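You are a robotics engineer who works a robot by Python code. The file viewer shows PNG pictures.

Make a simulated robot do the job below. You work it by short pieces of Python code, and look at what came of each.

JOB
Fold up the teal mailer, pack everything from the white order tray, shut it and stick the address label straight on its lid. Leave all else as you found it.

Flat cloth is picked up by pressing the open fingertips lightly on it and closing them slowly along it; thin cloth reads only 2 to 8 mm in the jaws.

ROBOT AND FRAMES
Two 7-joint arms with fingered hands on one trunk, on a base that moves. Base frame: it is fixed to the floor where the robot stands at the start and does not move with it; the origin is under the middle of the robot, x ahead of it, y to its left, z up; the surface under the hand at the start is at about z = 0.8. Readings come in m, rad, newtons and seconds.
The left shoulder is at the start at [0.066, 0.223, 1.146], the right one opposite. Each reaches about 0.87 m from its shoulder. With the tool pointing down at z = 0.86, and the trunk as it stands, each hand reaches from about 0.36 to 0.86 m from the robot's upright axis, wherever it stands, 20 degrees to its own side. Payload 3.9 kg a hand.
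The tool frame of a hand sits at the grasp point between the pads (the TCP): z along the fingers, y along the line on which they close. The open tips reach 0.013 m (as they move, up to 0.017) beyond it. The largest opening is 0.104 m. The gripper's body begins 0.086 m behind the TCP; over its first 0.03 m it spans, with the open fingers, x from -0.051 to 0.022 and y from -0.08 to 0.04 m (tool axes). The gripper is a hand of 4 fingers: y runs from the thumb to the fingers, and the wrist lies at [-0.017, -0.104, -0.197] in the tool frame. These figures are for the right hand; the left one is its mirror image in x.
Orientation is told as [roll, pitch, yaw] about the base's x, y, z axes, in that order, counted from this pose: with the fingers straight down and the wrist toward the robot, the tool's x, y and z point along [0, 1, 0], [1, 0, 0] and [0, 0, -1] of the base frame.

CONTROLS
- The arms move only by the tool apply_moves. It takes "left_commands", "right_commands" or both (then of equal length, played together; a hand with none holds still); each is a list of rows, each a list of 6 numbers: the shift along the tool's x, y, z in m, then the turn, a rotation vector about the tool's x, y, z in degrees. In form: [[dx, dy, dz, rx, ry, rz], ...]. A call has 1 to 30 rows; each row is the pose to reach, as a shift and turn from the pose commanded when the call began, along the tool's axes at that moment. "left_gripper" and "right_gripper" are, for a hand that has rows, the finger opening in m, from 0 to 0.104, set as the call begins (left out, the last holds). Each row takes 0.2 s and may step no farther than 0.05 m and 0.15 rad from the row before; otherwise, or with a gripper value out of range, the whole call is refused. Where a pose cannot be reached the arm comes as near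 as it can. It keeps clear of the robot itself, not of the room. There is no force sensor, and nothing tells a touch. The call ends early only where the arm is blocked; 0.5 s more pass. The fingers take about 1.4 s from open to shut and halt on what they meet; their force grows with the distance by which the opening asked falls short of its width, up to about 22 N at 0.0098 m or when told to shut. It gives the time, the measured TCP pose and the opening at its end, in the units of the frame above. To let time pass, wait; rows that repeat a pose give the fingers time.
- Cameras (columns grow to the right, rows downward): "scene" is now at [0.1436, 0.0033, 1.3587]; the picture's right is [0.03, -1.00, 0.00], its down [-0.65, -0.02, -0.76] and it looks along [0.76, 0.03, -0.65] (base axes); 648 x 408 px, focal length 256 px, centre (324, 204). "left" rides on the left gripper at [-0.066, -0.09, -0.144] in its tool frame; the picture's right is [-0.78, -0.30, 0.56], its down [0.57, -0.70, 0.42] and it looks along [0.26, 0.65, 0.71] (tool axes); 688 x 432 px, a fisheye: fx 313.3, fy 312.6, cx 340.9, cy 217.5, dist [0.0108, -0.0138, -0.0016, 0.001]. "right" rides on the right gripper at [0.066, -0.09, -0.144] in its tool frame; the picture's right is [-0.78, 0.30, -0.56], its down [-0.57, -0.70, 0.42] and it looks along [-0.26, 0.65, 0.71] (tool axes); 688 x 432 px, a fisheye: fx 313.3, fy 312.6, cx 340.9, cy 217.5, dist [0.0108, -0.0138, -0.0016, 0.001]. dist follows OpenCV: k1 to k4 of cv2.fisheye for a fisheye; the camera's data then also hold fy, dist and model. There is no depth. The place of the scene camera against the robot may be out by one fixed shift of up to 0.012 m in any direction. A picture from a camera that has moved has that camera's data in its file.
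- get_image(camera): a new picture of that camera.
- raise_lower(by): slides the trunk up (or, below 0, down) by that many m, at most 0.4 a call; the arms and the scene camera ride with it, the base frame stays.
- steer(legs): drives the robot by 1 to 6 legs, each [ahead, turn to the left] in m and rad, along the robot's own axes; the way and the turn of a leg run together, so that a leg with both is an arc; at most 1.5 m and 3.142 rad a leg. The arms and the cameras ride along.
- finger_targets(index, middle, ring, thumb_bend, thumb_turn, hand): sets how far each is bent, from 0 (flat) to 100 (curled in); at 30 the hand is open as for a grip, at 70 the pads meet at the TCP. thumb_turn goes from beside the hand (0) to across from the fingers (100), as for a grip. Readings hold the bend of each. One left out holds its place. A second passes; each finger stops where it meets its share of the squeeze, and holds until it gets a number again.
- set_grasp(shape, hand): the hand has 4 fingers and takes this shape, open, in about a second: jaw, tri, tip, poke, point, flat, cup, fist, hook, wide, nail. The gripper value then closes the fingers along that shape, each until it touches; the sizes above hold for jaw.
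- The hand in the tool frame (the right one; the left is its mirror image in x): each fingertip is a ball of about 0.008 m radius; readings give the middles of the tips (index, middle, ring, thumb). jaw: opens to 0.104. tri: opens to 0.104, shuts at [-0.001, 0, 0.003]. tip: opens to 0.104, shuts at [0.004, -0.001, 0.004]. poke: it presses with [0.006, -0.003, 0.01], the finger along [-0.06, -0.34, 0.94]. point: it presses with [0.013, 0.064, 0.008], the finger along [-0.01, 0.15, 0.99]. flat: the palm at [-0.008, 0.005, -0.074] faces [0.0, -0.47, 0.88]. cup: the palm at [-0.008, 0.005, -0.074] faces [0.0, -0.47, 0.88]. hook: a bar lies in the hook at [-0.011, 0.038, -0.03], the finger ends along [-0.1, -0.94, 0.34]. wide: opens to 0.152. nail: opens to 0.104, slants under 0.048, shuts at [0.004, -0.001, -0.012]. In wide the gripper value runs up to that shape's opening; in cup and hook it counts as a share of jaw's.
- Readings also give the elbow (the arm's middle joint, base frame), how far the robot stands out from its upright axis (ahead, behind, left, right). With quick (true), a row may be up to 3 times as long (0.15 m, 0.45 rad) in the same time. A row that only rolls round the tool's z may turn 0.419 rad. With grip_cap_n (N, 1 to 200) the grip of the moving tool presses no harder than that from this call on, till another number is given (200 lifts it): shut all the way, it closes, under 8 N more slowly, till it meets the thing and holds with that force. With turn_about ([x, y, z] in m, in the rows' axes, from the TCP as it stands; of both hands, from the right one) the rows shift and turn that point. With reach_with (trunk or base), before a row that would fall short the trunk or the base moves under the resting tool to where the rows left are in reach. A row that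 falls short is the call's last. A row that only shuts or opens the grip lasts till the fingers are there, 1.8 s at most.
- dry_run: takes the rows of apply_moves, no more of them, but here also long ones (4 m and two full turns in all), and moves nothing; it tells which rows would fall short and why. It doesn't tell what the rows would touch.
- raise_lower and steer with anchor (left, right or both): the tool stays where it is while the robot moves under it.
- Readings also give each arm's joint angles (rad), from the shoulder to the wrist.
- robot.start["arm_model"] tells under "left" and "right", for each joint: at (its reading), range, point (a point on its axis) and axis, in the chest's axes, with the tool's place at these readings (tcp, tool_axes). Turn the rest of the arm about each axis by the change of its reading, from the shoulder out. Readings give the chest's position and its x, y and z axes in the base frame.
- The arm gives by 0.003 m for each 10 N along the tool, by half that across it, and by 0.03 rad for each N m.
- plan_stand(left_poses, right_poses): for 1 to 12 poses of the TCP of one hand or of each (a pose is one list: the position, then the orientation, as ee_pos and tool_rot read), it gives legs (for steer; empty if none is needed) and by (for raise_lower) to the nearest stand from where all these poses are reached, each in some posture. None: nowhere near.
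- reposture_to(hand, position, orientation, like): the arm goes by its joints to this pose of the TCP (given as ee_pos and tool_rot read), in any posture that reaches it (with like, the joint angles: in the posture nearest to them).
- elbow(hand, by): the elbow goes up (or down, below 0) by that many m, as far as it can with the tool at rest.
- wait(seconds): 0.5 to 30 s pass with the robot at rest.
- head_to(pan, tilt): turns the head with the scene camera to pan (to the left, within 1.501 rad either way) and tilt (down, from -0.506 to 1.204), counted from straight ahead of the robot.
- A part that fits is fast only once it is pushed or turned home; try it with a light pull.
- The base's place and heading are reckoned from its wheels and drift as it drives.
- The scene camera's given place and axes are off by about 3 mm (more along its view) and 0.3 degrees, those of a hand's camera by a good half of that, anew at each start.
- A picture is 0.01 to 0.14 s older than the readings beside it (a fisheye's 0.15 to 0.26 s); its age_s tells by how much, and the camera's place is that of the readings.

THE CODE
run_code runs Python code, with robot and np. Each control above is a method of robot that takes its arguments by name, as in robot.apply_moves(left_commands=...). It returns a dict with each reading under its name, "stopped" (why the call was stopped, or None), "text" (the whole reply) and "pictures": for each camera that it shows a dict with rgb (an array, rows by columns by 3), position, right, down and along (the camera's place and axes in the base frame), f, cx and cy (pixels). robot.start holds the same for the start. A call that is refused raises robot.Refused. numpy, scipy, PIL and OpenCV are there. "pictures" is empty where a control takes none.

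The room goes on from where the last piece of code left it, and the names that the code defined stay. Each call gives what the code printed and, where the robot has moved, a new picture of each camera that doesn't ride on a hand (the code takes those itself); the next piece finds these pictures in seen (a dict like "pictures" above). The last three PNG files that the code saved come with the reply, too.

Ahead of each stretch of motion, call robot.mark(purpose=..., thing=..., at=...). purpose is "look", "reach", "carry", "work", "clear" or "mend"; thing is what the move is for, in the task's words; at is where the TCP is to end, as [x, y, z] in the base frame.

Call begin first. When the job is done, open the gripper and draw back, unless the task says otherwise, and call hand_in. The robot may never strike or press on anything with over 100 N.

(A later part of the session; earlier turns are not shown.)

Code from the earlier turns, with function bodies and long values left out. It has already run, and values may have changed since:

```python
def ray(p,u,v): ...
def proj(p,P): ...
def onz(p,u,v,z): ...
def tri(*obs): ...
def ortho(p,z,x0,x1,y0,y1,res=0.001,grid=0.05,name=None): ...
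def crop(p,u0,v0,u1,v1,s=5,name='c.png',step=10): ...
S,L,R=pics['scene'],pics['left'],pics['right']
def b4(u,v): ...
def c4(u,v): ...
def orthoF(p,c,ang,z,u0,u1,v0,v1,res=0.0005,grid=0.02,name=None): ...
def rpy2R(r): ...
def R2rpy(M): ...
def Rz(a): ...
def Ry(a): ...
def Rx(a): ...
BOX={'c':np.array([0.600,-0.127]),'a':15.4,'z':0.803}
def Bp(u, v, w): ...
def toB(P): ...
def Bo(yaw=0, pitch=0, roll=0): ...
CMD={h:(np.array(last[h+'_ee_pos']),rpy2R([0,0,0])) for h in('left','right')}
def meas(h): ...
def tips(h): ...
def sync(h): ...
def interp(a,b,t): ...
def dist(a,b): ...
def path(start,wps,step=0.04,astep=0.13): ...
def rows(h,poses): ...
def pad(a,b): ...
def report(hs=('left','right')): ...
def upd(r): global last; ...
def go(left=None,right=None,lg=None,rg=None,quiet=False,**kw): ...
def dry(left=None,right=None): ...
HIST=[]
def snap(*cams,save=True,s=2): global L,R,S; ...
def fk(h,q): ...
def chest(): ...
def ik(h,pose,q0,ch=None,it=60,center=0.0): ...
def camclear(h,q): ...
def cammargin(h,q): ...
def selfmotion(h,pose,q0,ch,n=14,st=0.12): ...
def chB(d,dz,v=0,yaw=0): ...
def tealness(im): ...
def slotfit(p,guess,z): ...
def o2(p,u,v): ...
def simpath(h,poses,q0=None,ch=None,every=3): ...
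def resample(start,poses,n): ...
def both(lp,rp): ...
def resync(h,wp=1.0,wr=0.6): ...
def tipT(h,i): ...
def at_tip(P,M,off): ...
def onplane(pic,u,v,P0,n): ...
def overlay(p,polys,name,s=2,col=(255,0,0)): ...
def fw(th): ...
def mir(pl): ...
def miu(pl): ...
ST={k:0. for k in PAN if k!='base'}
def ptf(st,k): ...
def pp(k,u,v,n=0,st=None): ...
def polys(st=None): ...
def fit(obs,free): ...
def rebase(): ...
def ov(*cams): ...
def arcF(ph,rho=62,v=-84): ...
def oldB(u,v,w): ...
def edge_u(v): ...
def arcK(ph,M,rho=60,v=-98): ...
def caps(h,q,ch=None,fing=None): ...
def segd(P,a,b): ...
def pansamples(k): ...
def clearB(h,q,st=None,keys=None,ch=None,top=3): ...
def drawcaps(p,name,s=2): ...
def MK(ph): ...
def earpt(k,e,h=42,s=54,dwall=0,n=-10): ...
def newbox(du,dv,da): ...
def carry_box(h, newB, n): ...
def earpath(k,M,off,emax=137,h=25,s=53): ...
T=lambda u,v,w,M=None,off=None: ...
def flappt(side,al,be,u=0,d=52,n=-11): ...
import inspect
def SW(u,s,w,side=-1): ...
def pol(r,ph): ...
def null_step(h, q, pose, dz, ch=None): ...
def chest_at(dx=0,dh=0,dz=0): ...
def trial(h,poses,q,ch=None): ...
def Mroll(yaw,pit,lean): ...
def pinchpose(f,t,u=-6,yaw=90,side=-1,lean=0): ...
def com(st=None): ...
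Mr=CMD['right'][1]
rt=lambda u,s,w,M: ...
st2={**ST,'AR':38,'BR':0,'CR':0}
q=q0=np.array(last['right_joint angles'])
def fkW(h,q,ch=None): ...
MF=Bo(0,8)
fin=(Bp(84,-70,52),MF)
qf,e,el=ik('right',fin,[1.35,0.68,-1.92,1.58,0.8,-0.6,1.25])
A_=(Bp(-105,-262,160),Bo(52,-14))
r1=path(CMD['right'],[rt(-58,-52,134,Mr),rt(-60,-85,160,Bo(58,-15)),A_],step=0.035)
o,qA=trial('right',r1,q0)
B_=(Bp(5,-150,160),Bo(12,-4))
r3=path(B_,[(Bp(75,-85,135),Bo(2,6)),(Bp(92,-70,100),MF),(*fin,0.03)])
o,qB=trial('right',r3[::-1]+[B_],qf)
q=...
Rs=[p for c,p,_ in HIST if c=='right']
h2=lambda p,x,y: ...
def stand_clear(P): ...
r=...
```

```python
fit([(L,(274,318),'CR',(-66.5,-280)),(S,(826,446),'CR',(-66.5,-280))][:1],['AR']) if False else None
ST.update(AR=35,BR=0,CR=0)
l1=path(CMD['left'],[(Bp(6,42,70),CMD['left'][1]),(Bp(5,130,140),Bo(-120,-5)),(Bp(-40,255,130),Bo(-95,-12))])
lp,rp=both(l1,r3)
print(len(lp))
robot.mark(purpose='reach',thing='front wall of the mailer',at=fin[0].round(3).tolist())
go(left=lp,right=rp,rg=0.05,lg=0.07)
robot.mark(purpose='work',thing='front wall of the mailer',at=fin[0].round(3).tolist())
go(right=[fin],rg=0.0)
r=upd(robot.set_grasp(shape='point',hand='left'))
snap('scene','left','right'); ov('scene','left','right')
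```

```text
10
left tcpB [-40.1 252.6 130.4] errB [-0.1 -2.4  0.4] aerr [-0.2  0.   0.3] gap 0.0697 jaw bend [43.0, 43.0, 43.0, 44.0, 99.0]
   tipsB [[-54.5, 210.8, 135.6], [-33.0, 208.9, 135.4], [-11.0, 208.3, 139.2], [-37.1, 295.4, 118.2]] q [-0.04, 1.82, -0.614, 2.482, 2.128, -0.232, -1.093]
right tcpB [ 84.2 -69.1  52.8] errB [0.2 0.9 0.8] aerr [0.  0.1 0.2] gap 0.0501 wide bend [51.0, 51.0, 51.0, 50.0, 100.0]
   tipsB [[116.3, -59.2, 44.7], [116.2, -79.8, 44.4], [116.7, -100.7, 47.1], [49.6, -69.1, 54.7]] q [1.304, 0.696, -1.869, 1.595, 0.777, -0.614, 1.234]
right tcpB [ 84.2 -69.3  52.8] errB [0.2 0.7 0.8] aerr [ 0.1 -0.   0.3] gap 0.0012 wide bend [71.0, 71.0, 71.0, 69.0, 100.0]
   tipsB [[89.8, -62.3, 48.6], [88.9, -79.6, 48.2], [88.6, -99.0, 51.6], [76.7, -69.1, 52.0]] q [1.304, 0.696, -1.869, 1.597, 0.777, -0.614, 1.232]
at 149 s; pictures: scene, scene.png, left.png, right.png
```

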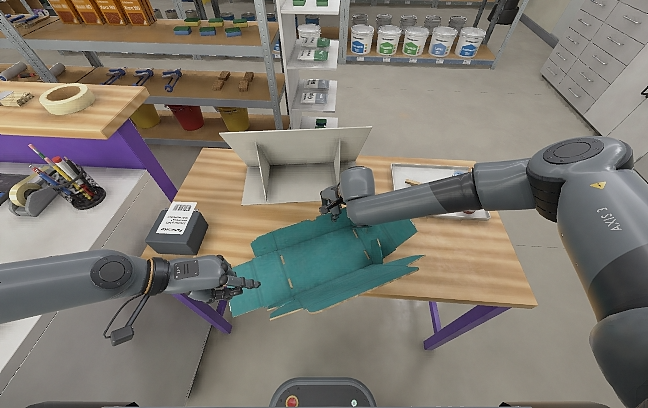

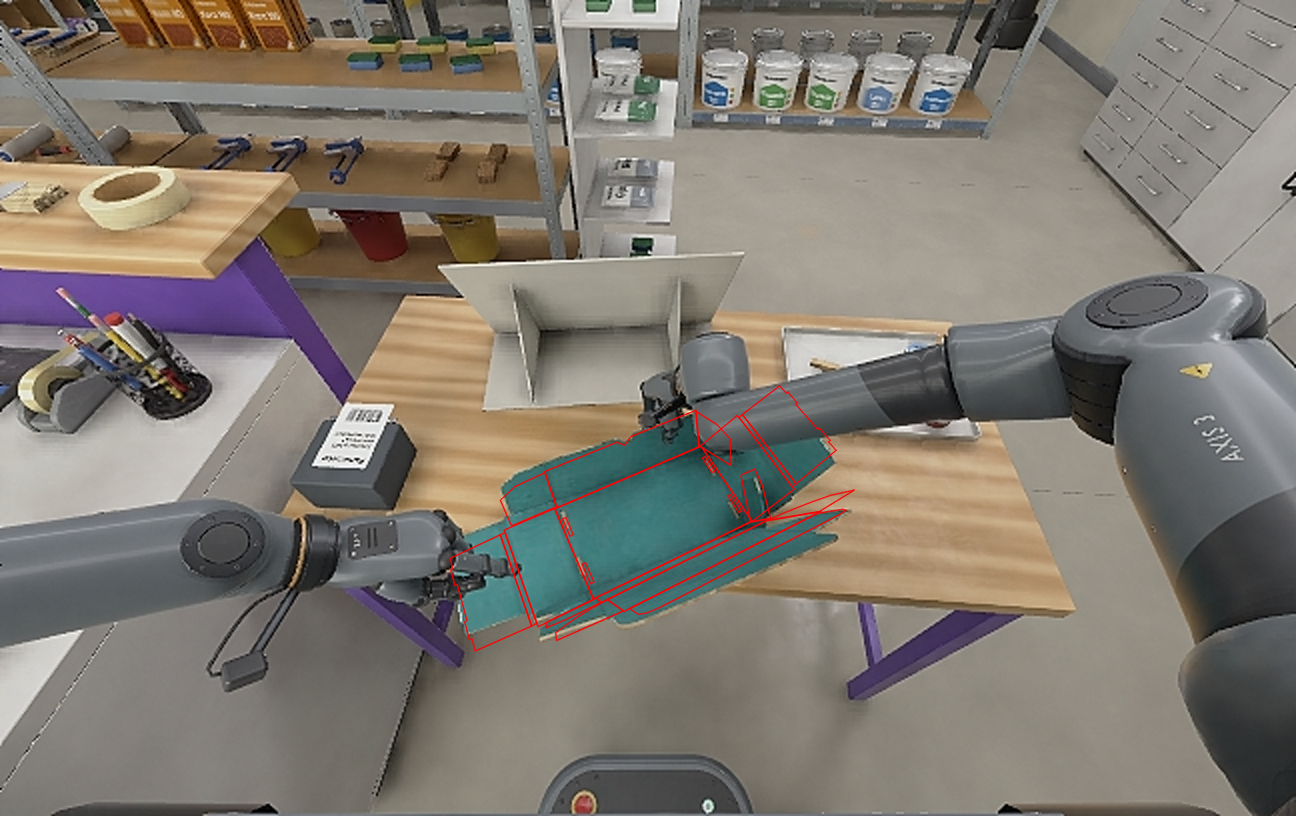

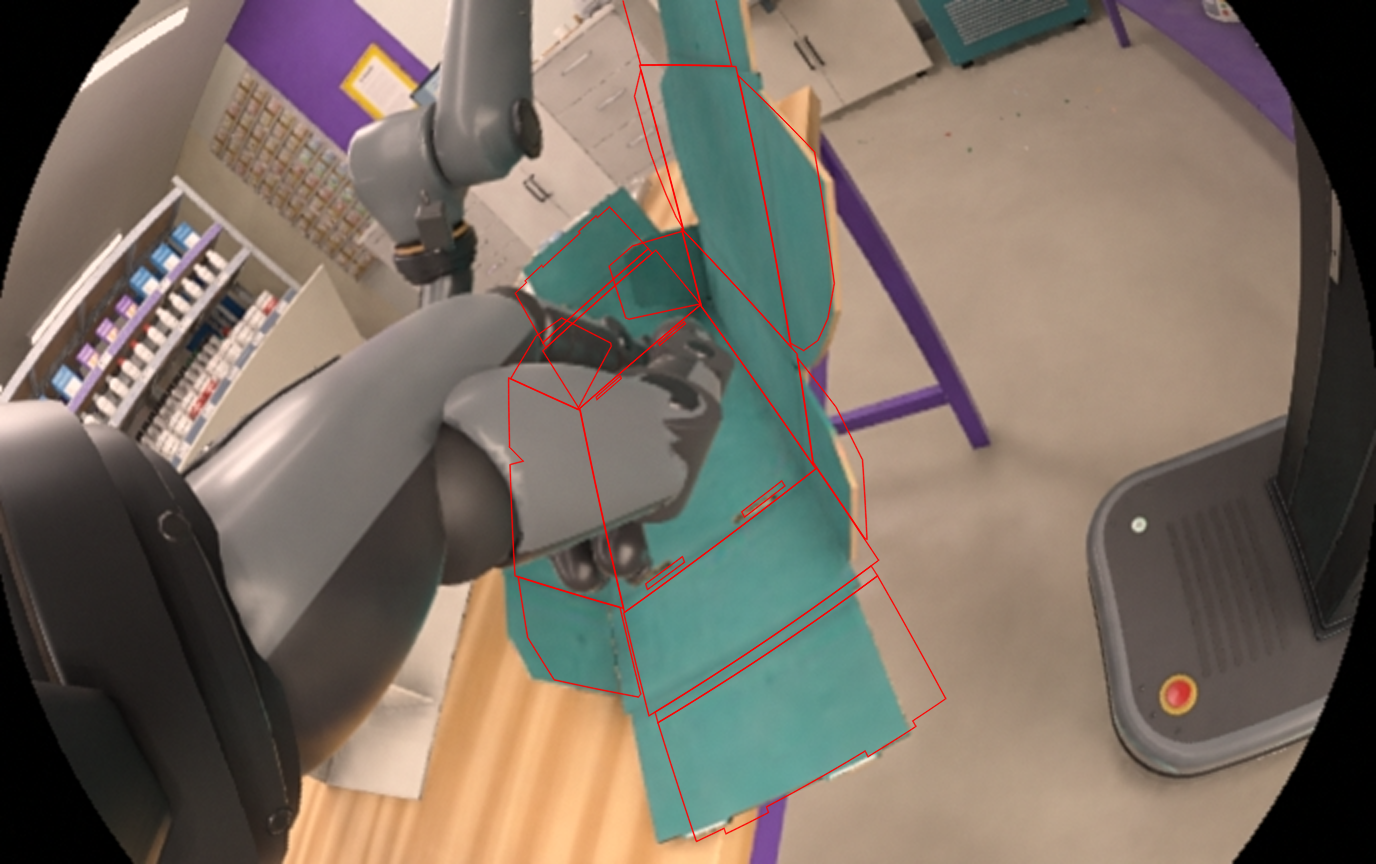

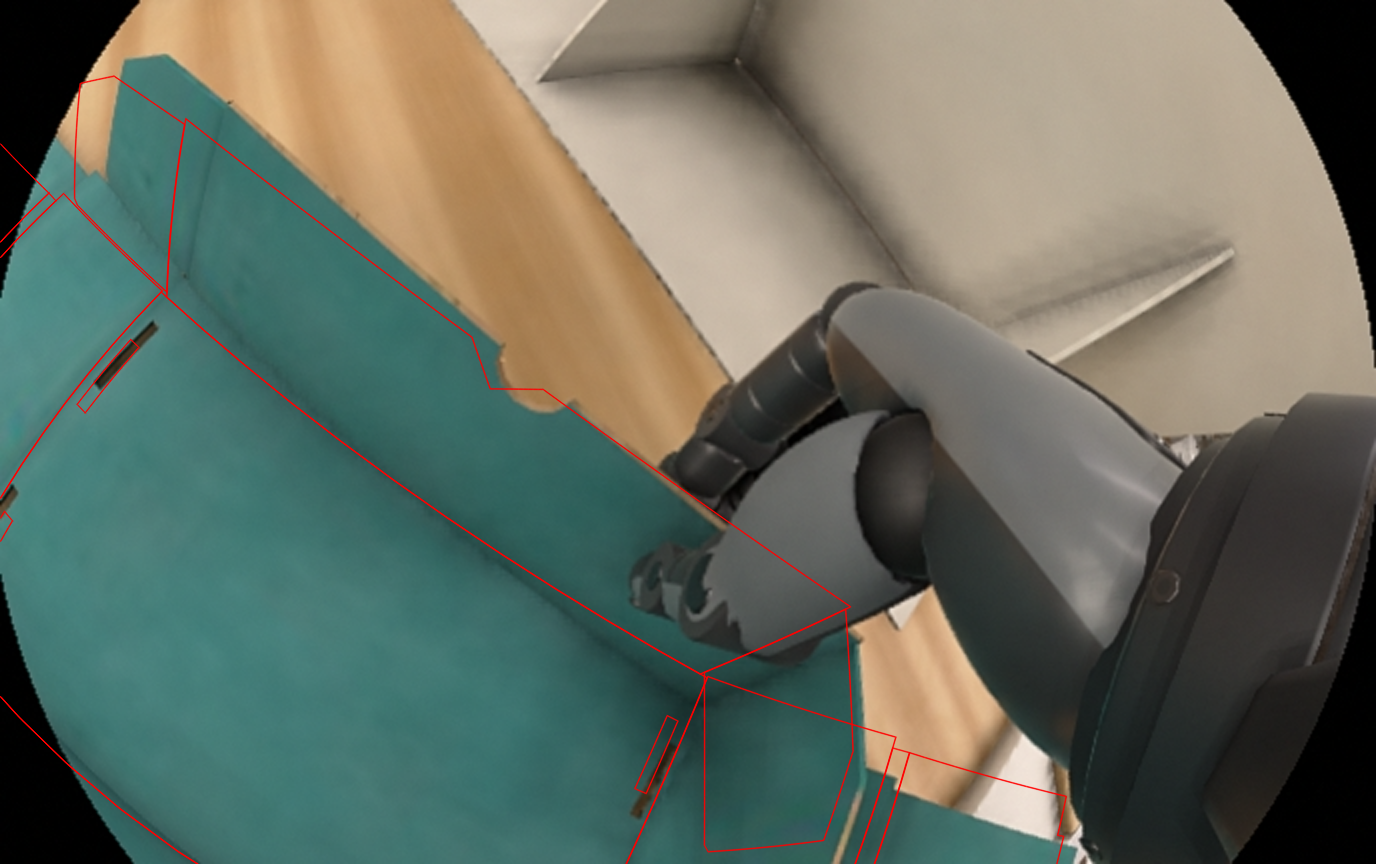

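```python
obs=[(R,(127,356),'base',(38,117.5)),(R,(186,276),'base',(74,122)),(R,(230,102),'F',(148,121)),(R,(166,55),'FL',(143,165)),(R,(124,60),'FL',(130,189.5)),(R,(504,345),'F',(148,11)),(R,(577,402),'F',(148,-11)),(R,(655,780),'base',(38,-117.5)),(R,(858,640),'F',(148,-121)),(R,(1075,846),'CR',(66.5,-280)),
(L,(912,731),'CL',(-66.5,280)),(L,(659,843),'CL',(66.5,280)),(L,(533,680),'FL',(130,189.5)),(L,(507,636),'FL',(143,165)),(L,(622,187),'CR',(-66.5,-280)),(L,(755,506),'base',(-38,117.5)),(L,(760,72),'lid',(-290,113.5)),(L,(831,178),'DL',(-261,179)),(L,(851,560),'KL',(-78,189.5)),
(S,(465,634),'CL',(-66.5,280)),(S,(539,641),'DL',(-261,179)),(S,(849,510),'DR',(-261,-179))]
fit(obs,['du','dv','da','F','K','AR'])
rebase(); ov('scene','left','right'); report()
print([ (v,round(edge_u(v))) for v in (-280,-124,0,124,200,280)])
```

```text
{'du': -0.8, 'dv': 0.1, 'da': -4.5, 'F': 70.6, 'K': 62.1, 'AR': 39.7} res [3.1 5.4 4.  3.4 3.1 0.7 3.8 2.  2.3 1.4 2.5 1.3 1.4 2.2 1.3 2.2 0.7 1.2
 1.8 1.  2.1 4.4]
{'c': array([ 0.576765 , -0.1458802]), 'a': 37.28963408964715, 'z': 0.8035}
left tcpB [-58.3 249.5 130. ] errB [ 0.8 -1.5  0. ] aerr [-0.2  0.2 -0. ] gap 0.0 point bend [27.0, 96.0, 97.0, 95.0, 83.0]
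   tipsB [[-71.8, 188.9, 142.1], [-46.4, 266.5, 177.5], [-28.1, 269.7, 184.1], [-78.7, 223.9, 162.0]] q [-0.035, 1.817, -0.616, 2.478, 2.121, -0.239, -1.086]
right tcpB [ 90.3 -62.5  52.9] errB [0.3 0.7 0.9] aerr [ 0.1 -0.   0.3] gap 0.0002 wide bend [71.0, 71.0, 71.0, 70.0, 100.0]
   tipsB [[95.4, -55.1, 48.7], [95.9, -72.4, 48.3], [96.8, -92.0, 51.9], [82.9, -62.9, 52.1]] q [1.306, 0.696, -1.869, 1.597, 0.778, -0.614, 1.232]
[(-280, -248), (-124, -170), (0, -108), (124, -46), (200, -8), (280, 32)]
at 149 s; pictures: scene.png, left.png, right.png
```

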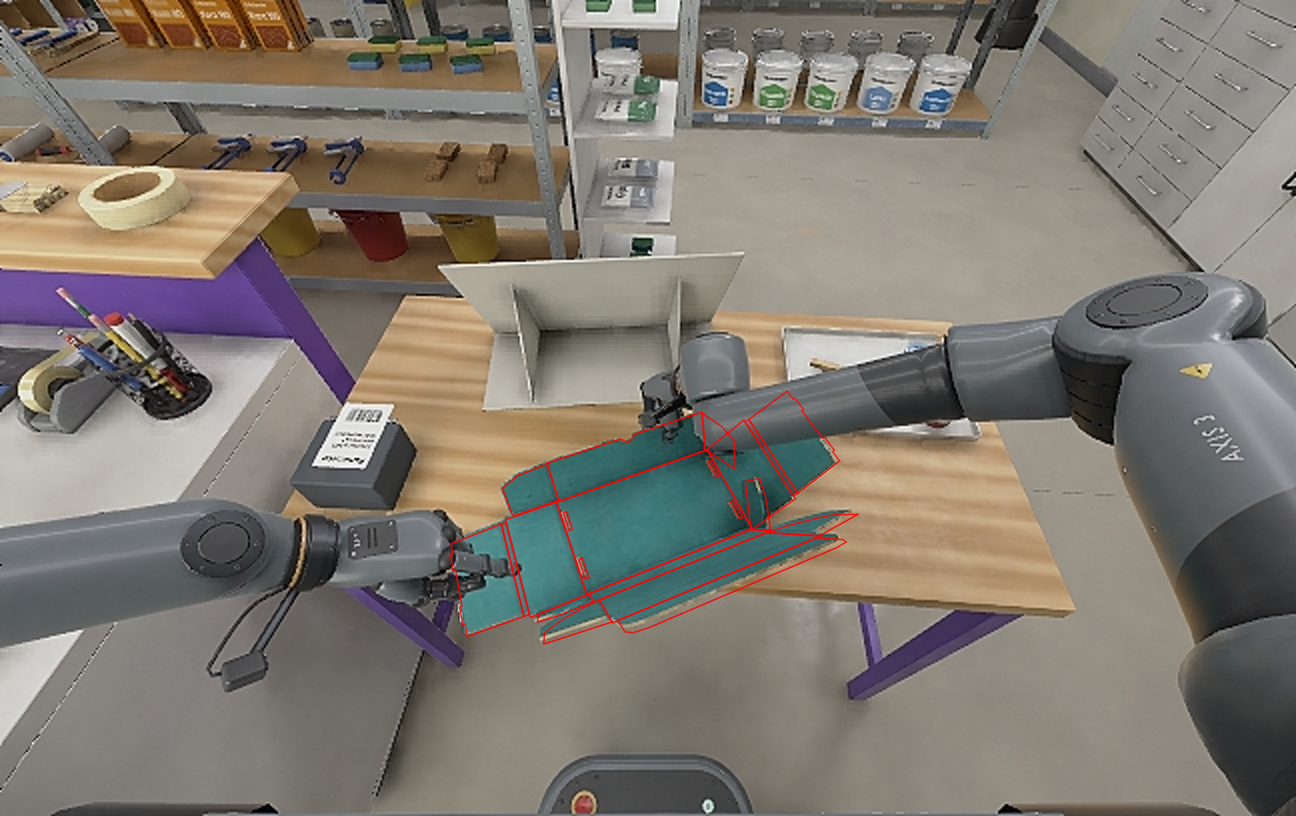

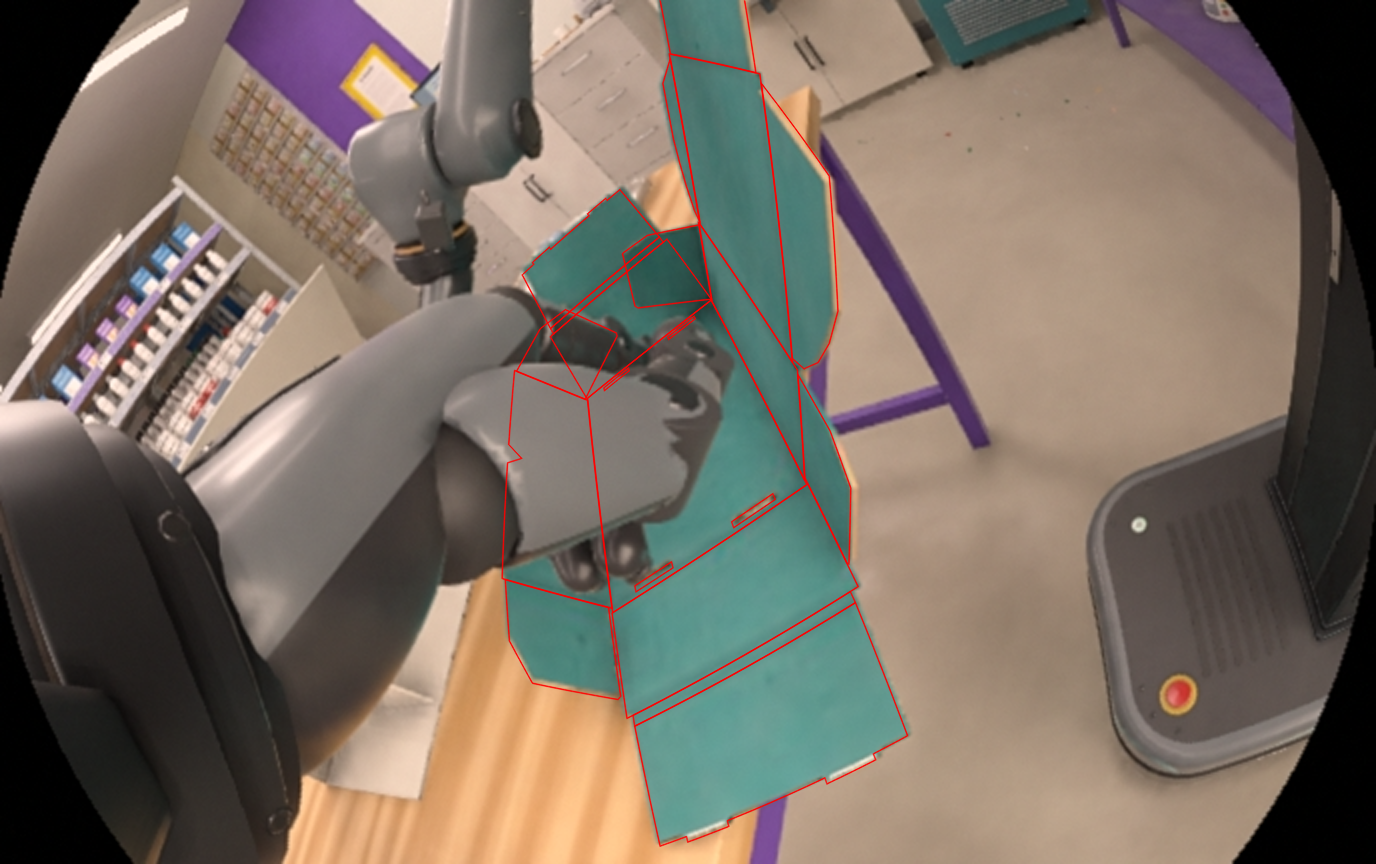

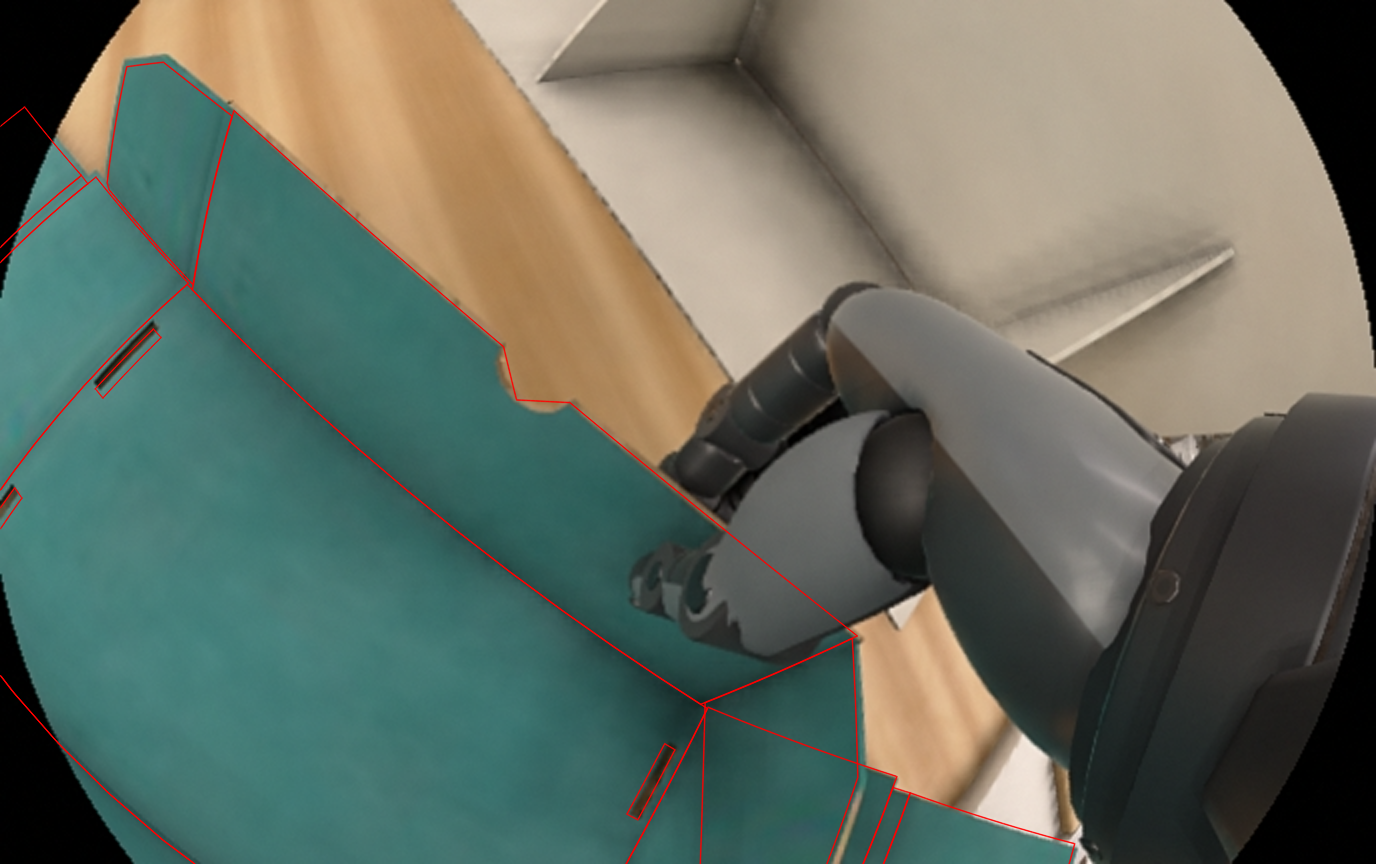

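```python
ML=Bo(-90,-12); offPL=tipT('left',0); print(offPL)
TL=lambda u,v,w,M=None: at_tip(Bp(u,v,w),ML if M is None else M,offPL)
eK=earpath('KL',ML,offPL); eF=earpath('FL',ML,offPL)
pK=path(CMD['left'],[TL(-100,215,75),TL(-110,205,22)]+eK)
pF=path(pK[-1],[TL(-20,100,50),TL(30,175,58),TL(85,222,45),TL(108,200,20)]+eF)
print([toB(p[0]+p[1]@offPL).round().tolist() for p in eK]); print([toB(p[0]+p[1]@offPL).round().tolist() for p in eF])
print(len(pK),len(pF)); simpath('left',pK+pF,every=4); dry(left=pK)
```

```text
[-0.013   0.0619  0.0009]
[[-100.0, 172.0, 14.0], [-85.0, 175.0, 22.0], [-67.0, 172.0, 30.0], [-52.0, 163.0, 36.0], [-42.0, 149.0, 42.0], [-37.0, 131.0, 46.0], [-38.0, 117.0, 48.0], [-41.0, 105.0, 47.0], [-45.0, 96.0, 46.0], [-50.0, 89.0, 44.0]]
[[98.0, 172.0, 18.0], [81.0, 175.0, 24.0], [62.0, 172.0, 29.0], [47.0, 163.0, 33.0], [36.0, 149.0, 37.0], [31.0, 131.0, 40.0], [32.0, 117.0, 42.0], [35.0, 105.0, 42.0], [39.0, 96.0, 41.0], [43.0, 89.0, 40.0]]
14 18
l 0 [-0.09  1.75 -0.68  2.44  2.06 -0.21 -1.16] err 0.0001 elbowB [-168.  626.  519.] lim 0.07 cam 59
l 4 [ 0.05  1.4  -1.08  2.23  1.25 -0.14 -0.66] err 0.0001 elbowB [-165.  616.  413.] lim 0.28 cam 33
l 8 [ 0.31  1.41 -1.14  2.19  1.53 -0.21 -0.74] err 0.0000 elbowB [-127.  598.  426.] lim 0.32 cam 37
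l 12 [ 0.27  1.25 -1.09  2.17  1.09 -0.3  -0.36] err 0.0000 elbowB [-129.  583.  382.] lim 0.34 cam 18
l 16 [ 0.44  1.4  -1.1   2.06  1.92 -0.34 -1.02] err 0.0001 elbowB [-108.  586.  432.] lim 0.46 cam 52
l 20 [ 0.37  1.27 -0.87  1.64  2.23 -0.67 -1.43] err 0.0000 elbowB [-108.  574.  399.] lim 0.64 cam 57
l 24 [ 0.4   1.28 -0.98  1.79  2.11 -0.51 -1.28] err 0.0000 elbowB [-105.  573.  401.] lim 0.72 cam 60
l 28 [ 0.55  1.28 -1.19  1.96  1.84 -0.33 -0.93] err 0.0000 elbowB [-87. 561. 412.] lim 0.55 cam 48
l 31 [ 0.62  1.21 -1.24  1.9   1.76 -0.33 -0.83] err 0.0001 elbowB [-73. 542. 402.] lim 0.61 cam 42
every row is in reach
left fingertips at the last pose, as now bent (base frame): [[0.483, -0.105, 0.847], [0.455, -0.029, 0.883], [0.468, -0.014, 0.89], [0.455, -0.082, 0.867]]
at 149 s; pictures: scene
```

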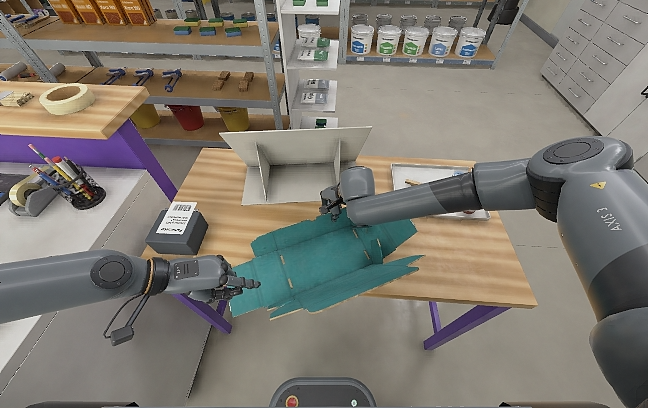

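```python
eK[0]=TL(-106,175,15)
pK=path(CMD['left'],[TL(-100,215,75),TL(-112,202,22)]+eK)
robot.mark(purpose='work',thing='back left ear of the mailer',at=pK[-1][0].round(3).tolist())
go(left=pK); ST['KL']=135
snap('scene','left','right'); ov('scene','left','right')
```

```text
left tcpB [-36.3 148.5  32.6] errB [ 0.4 -1.3  0.4] aerr [-0.2  0.1 -0. ] gap 0.0958 point bend [29.0, 100.0, 100.0, 100.0, 87.0]
   tipsB [[-50.1, 85.9, 46.5], [-25.0, 166.8, 86.2], [-6.4, 169.8, 90.1], [-54.9, 124.7, 64.6]] q [0.162, 1.182, -0.97, 2.169, 1.084, -0.389, -0.408]
at 153 s; pictures: scene, scene.png, left.png, right.png
```

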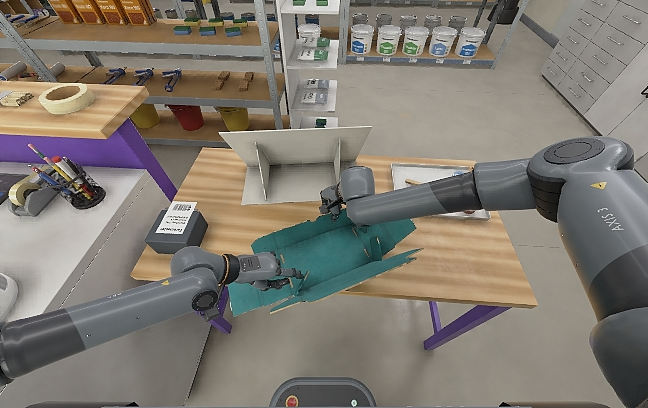

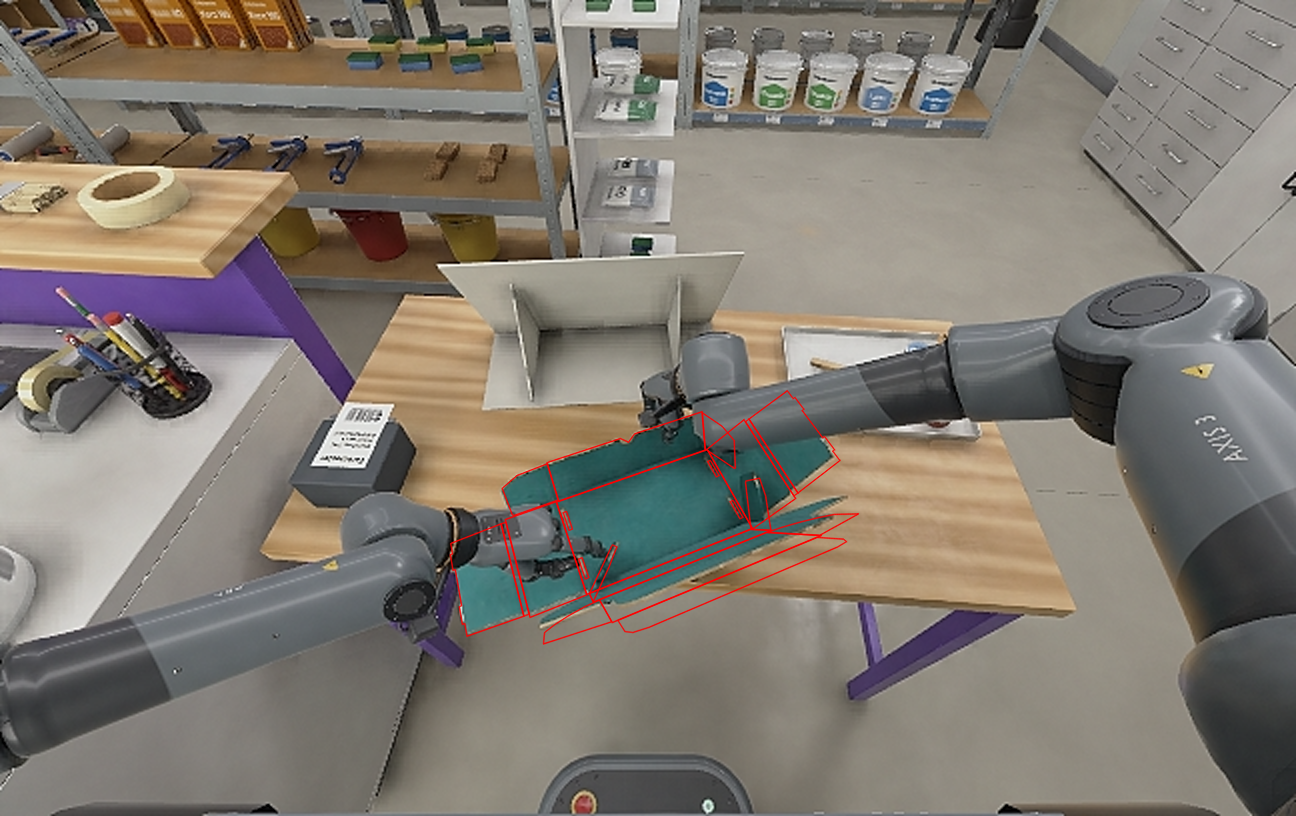

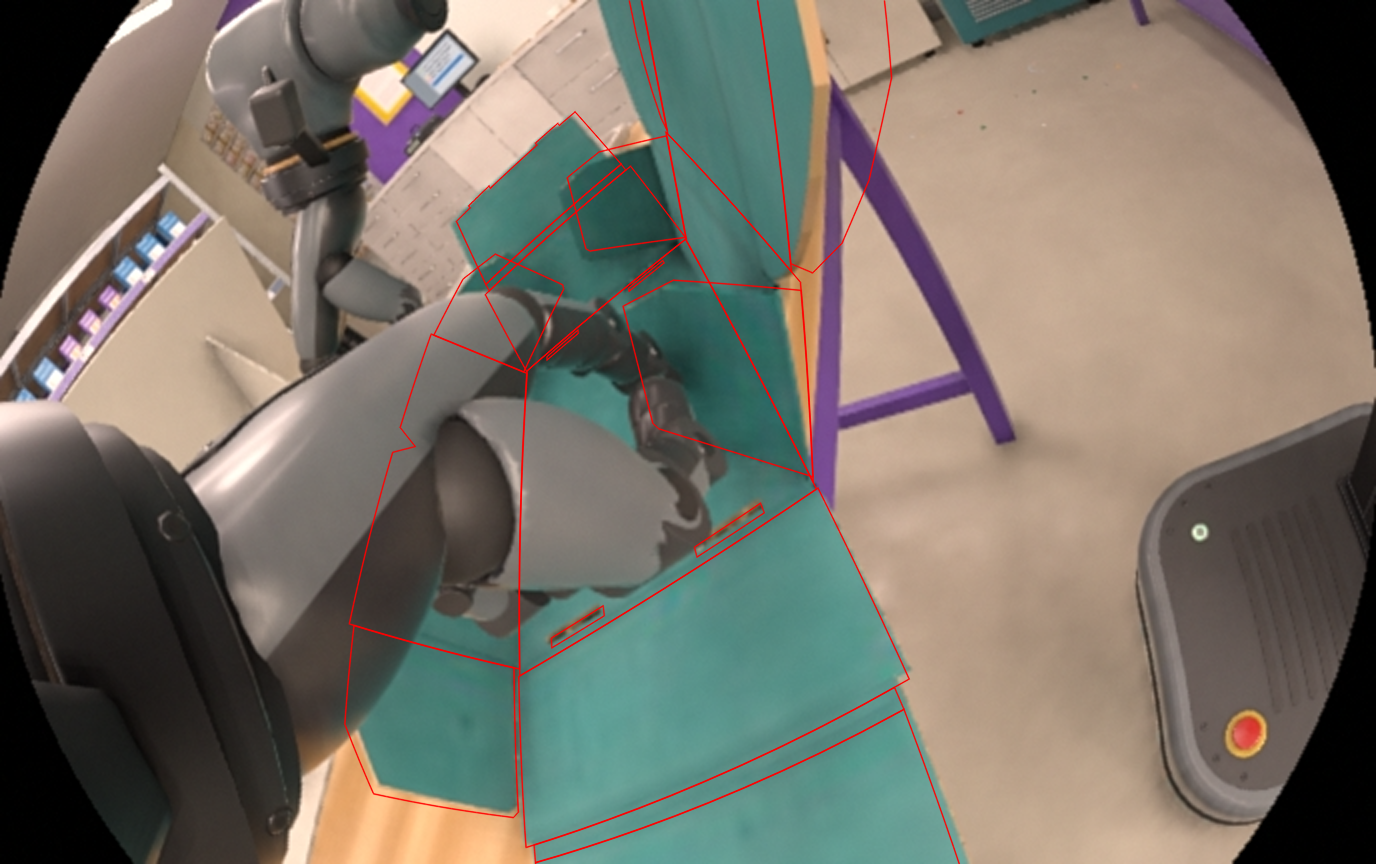

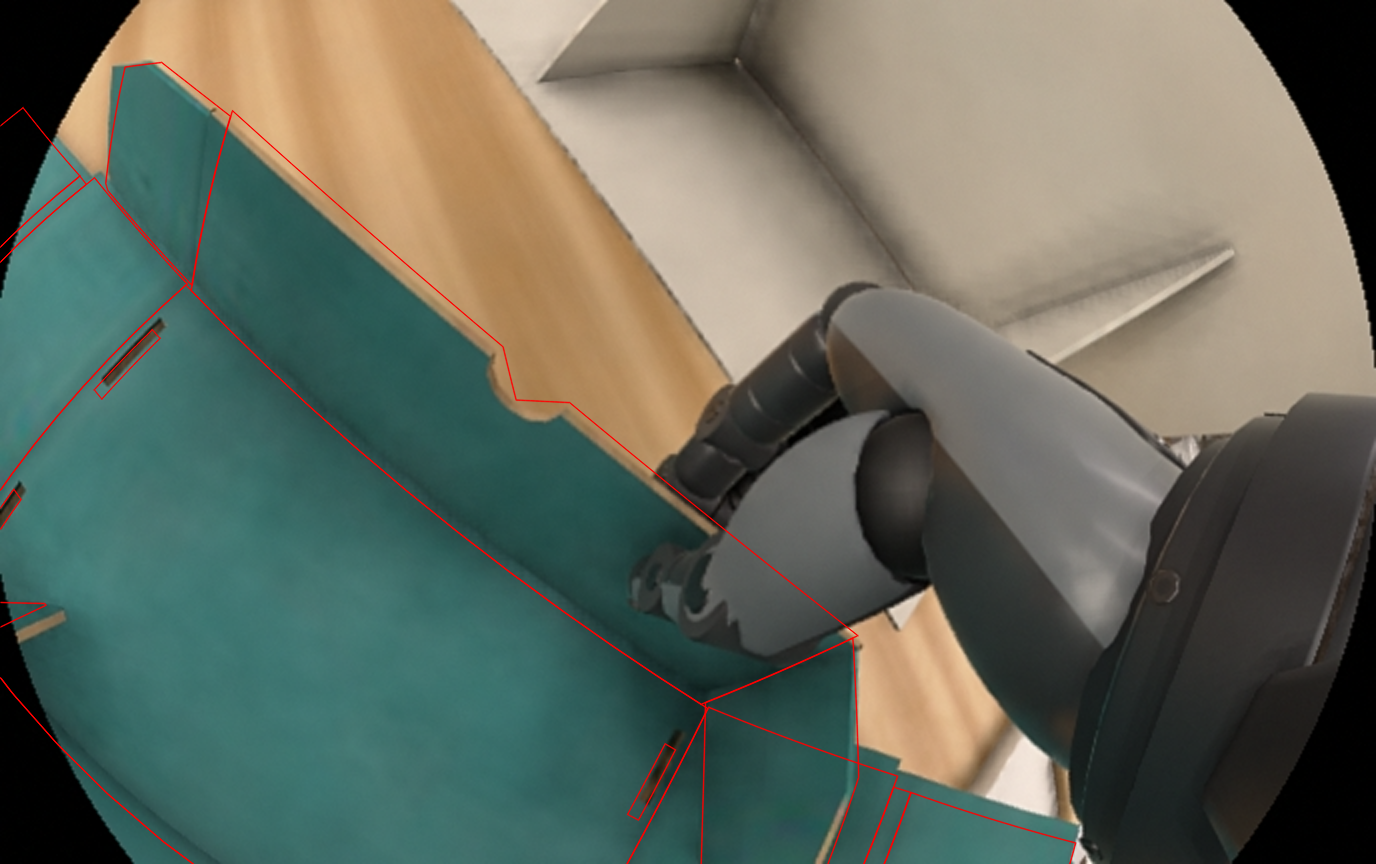

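```python
ST['F']=75; ST['du']=1.5
eF=earpath('FL',ML,offPL); eF[0]=TL(103,174,18)
pF=path(CMD['left'],[TL(-15,98,50),TL(30,175,58),TL(85,220,45),TL(110,200,21)]+eF)
robot.mark(purpose='work',thing='front left ear of the mailer',at=pF[-1][0].round(3).tolist())
go(left=pF); ST['KL']=75; ST['FL']=135
snap('scene','left','right'); ov('scene','left','right')
```

```text
left tcpB [ 56.1 149.9  25.8] errB [1.2 0.1 0. ] aerr [-0.1  0.2 -0. ] gap 0.0 point bend [28.0, 100.0, 100.0, 100.0, 87.0]
   tipsB [[42.6, 87.2, 39.2], [67.5, 168.0, 79.5], [86.1, 171.1, 83.3], [37.5, 126.0, 57.7]] q [0.417, 1.131, -1.0, 1.894, 1.613, -0.454, -0.799]
at 157 s; pictures: scene, scene.png, left.png, right.png
```

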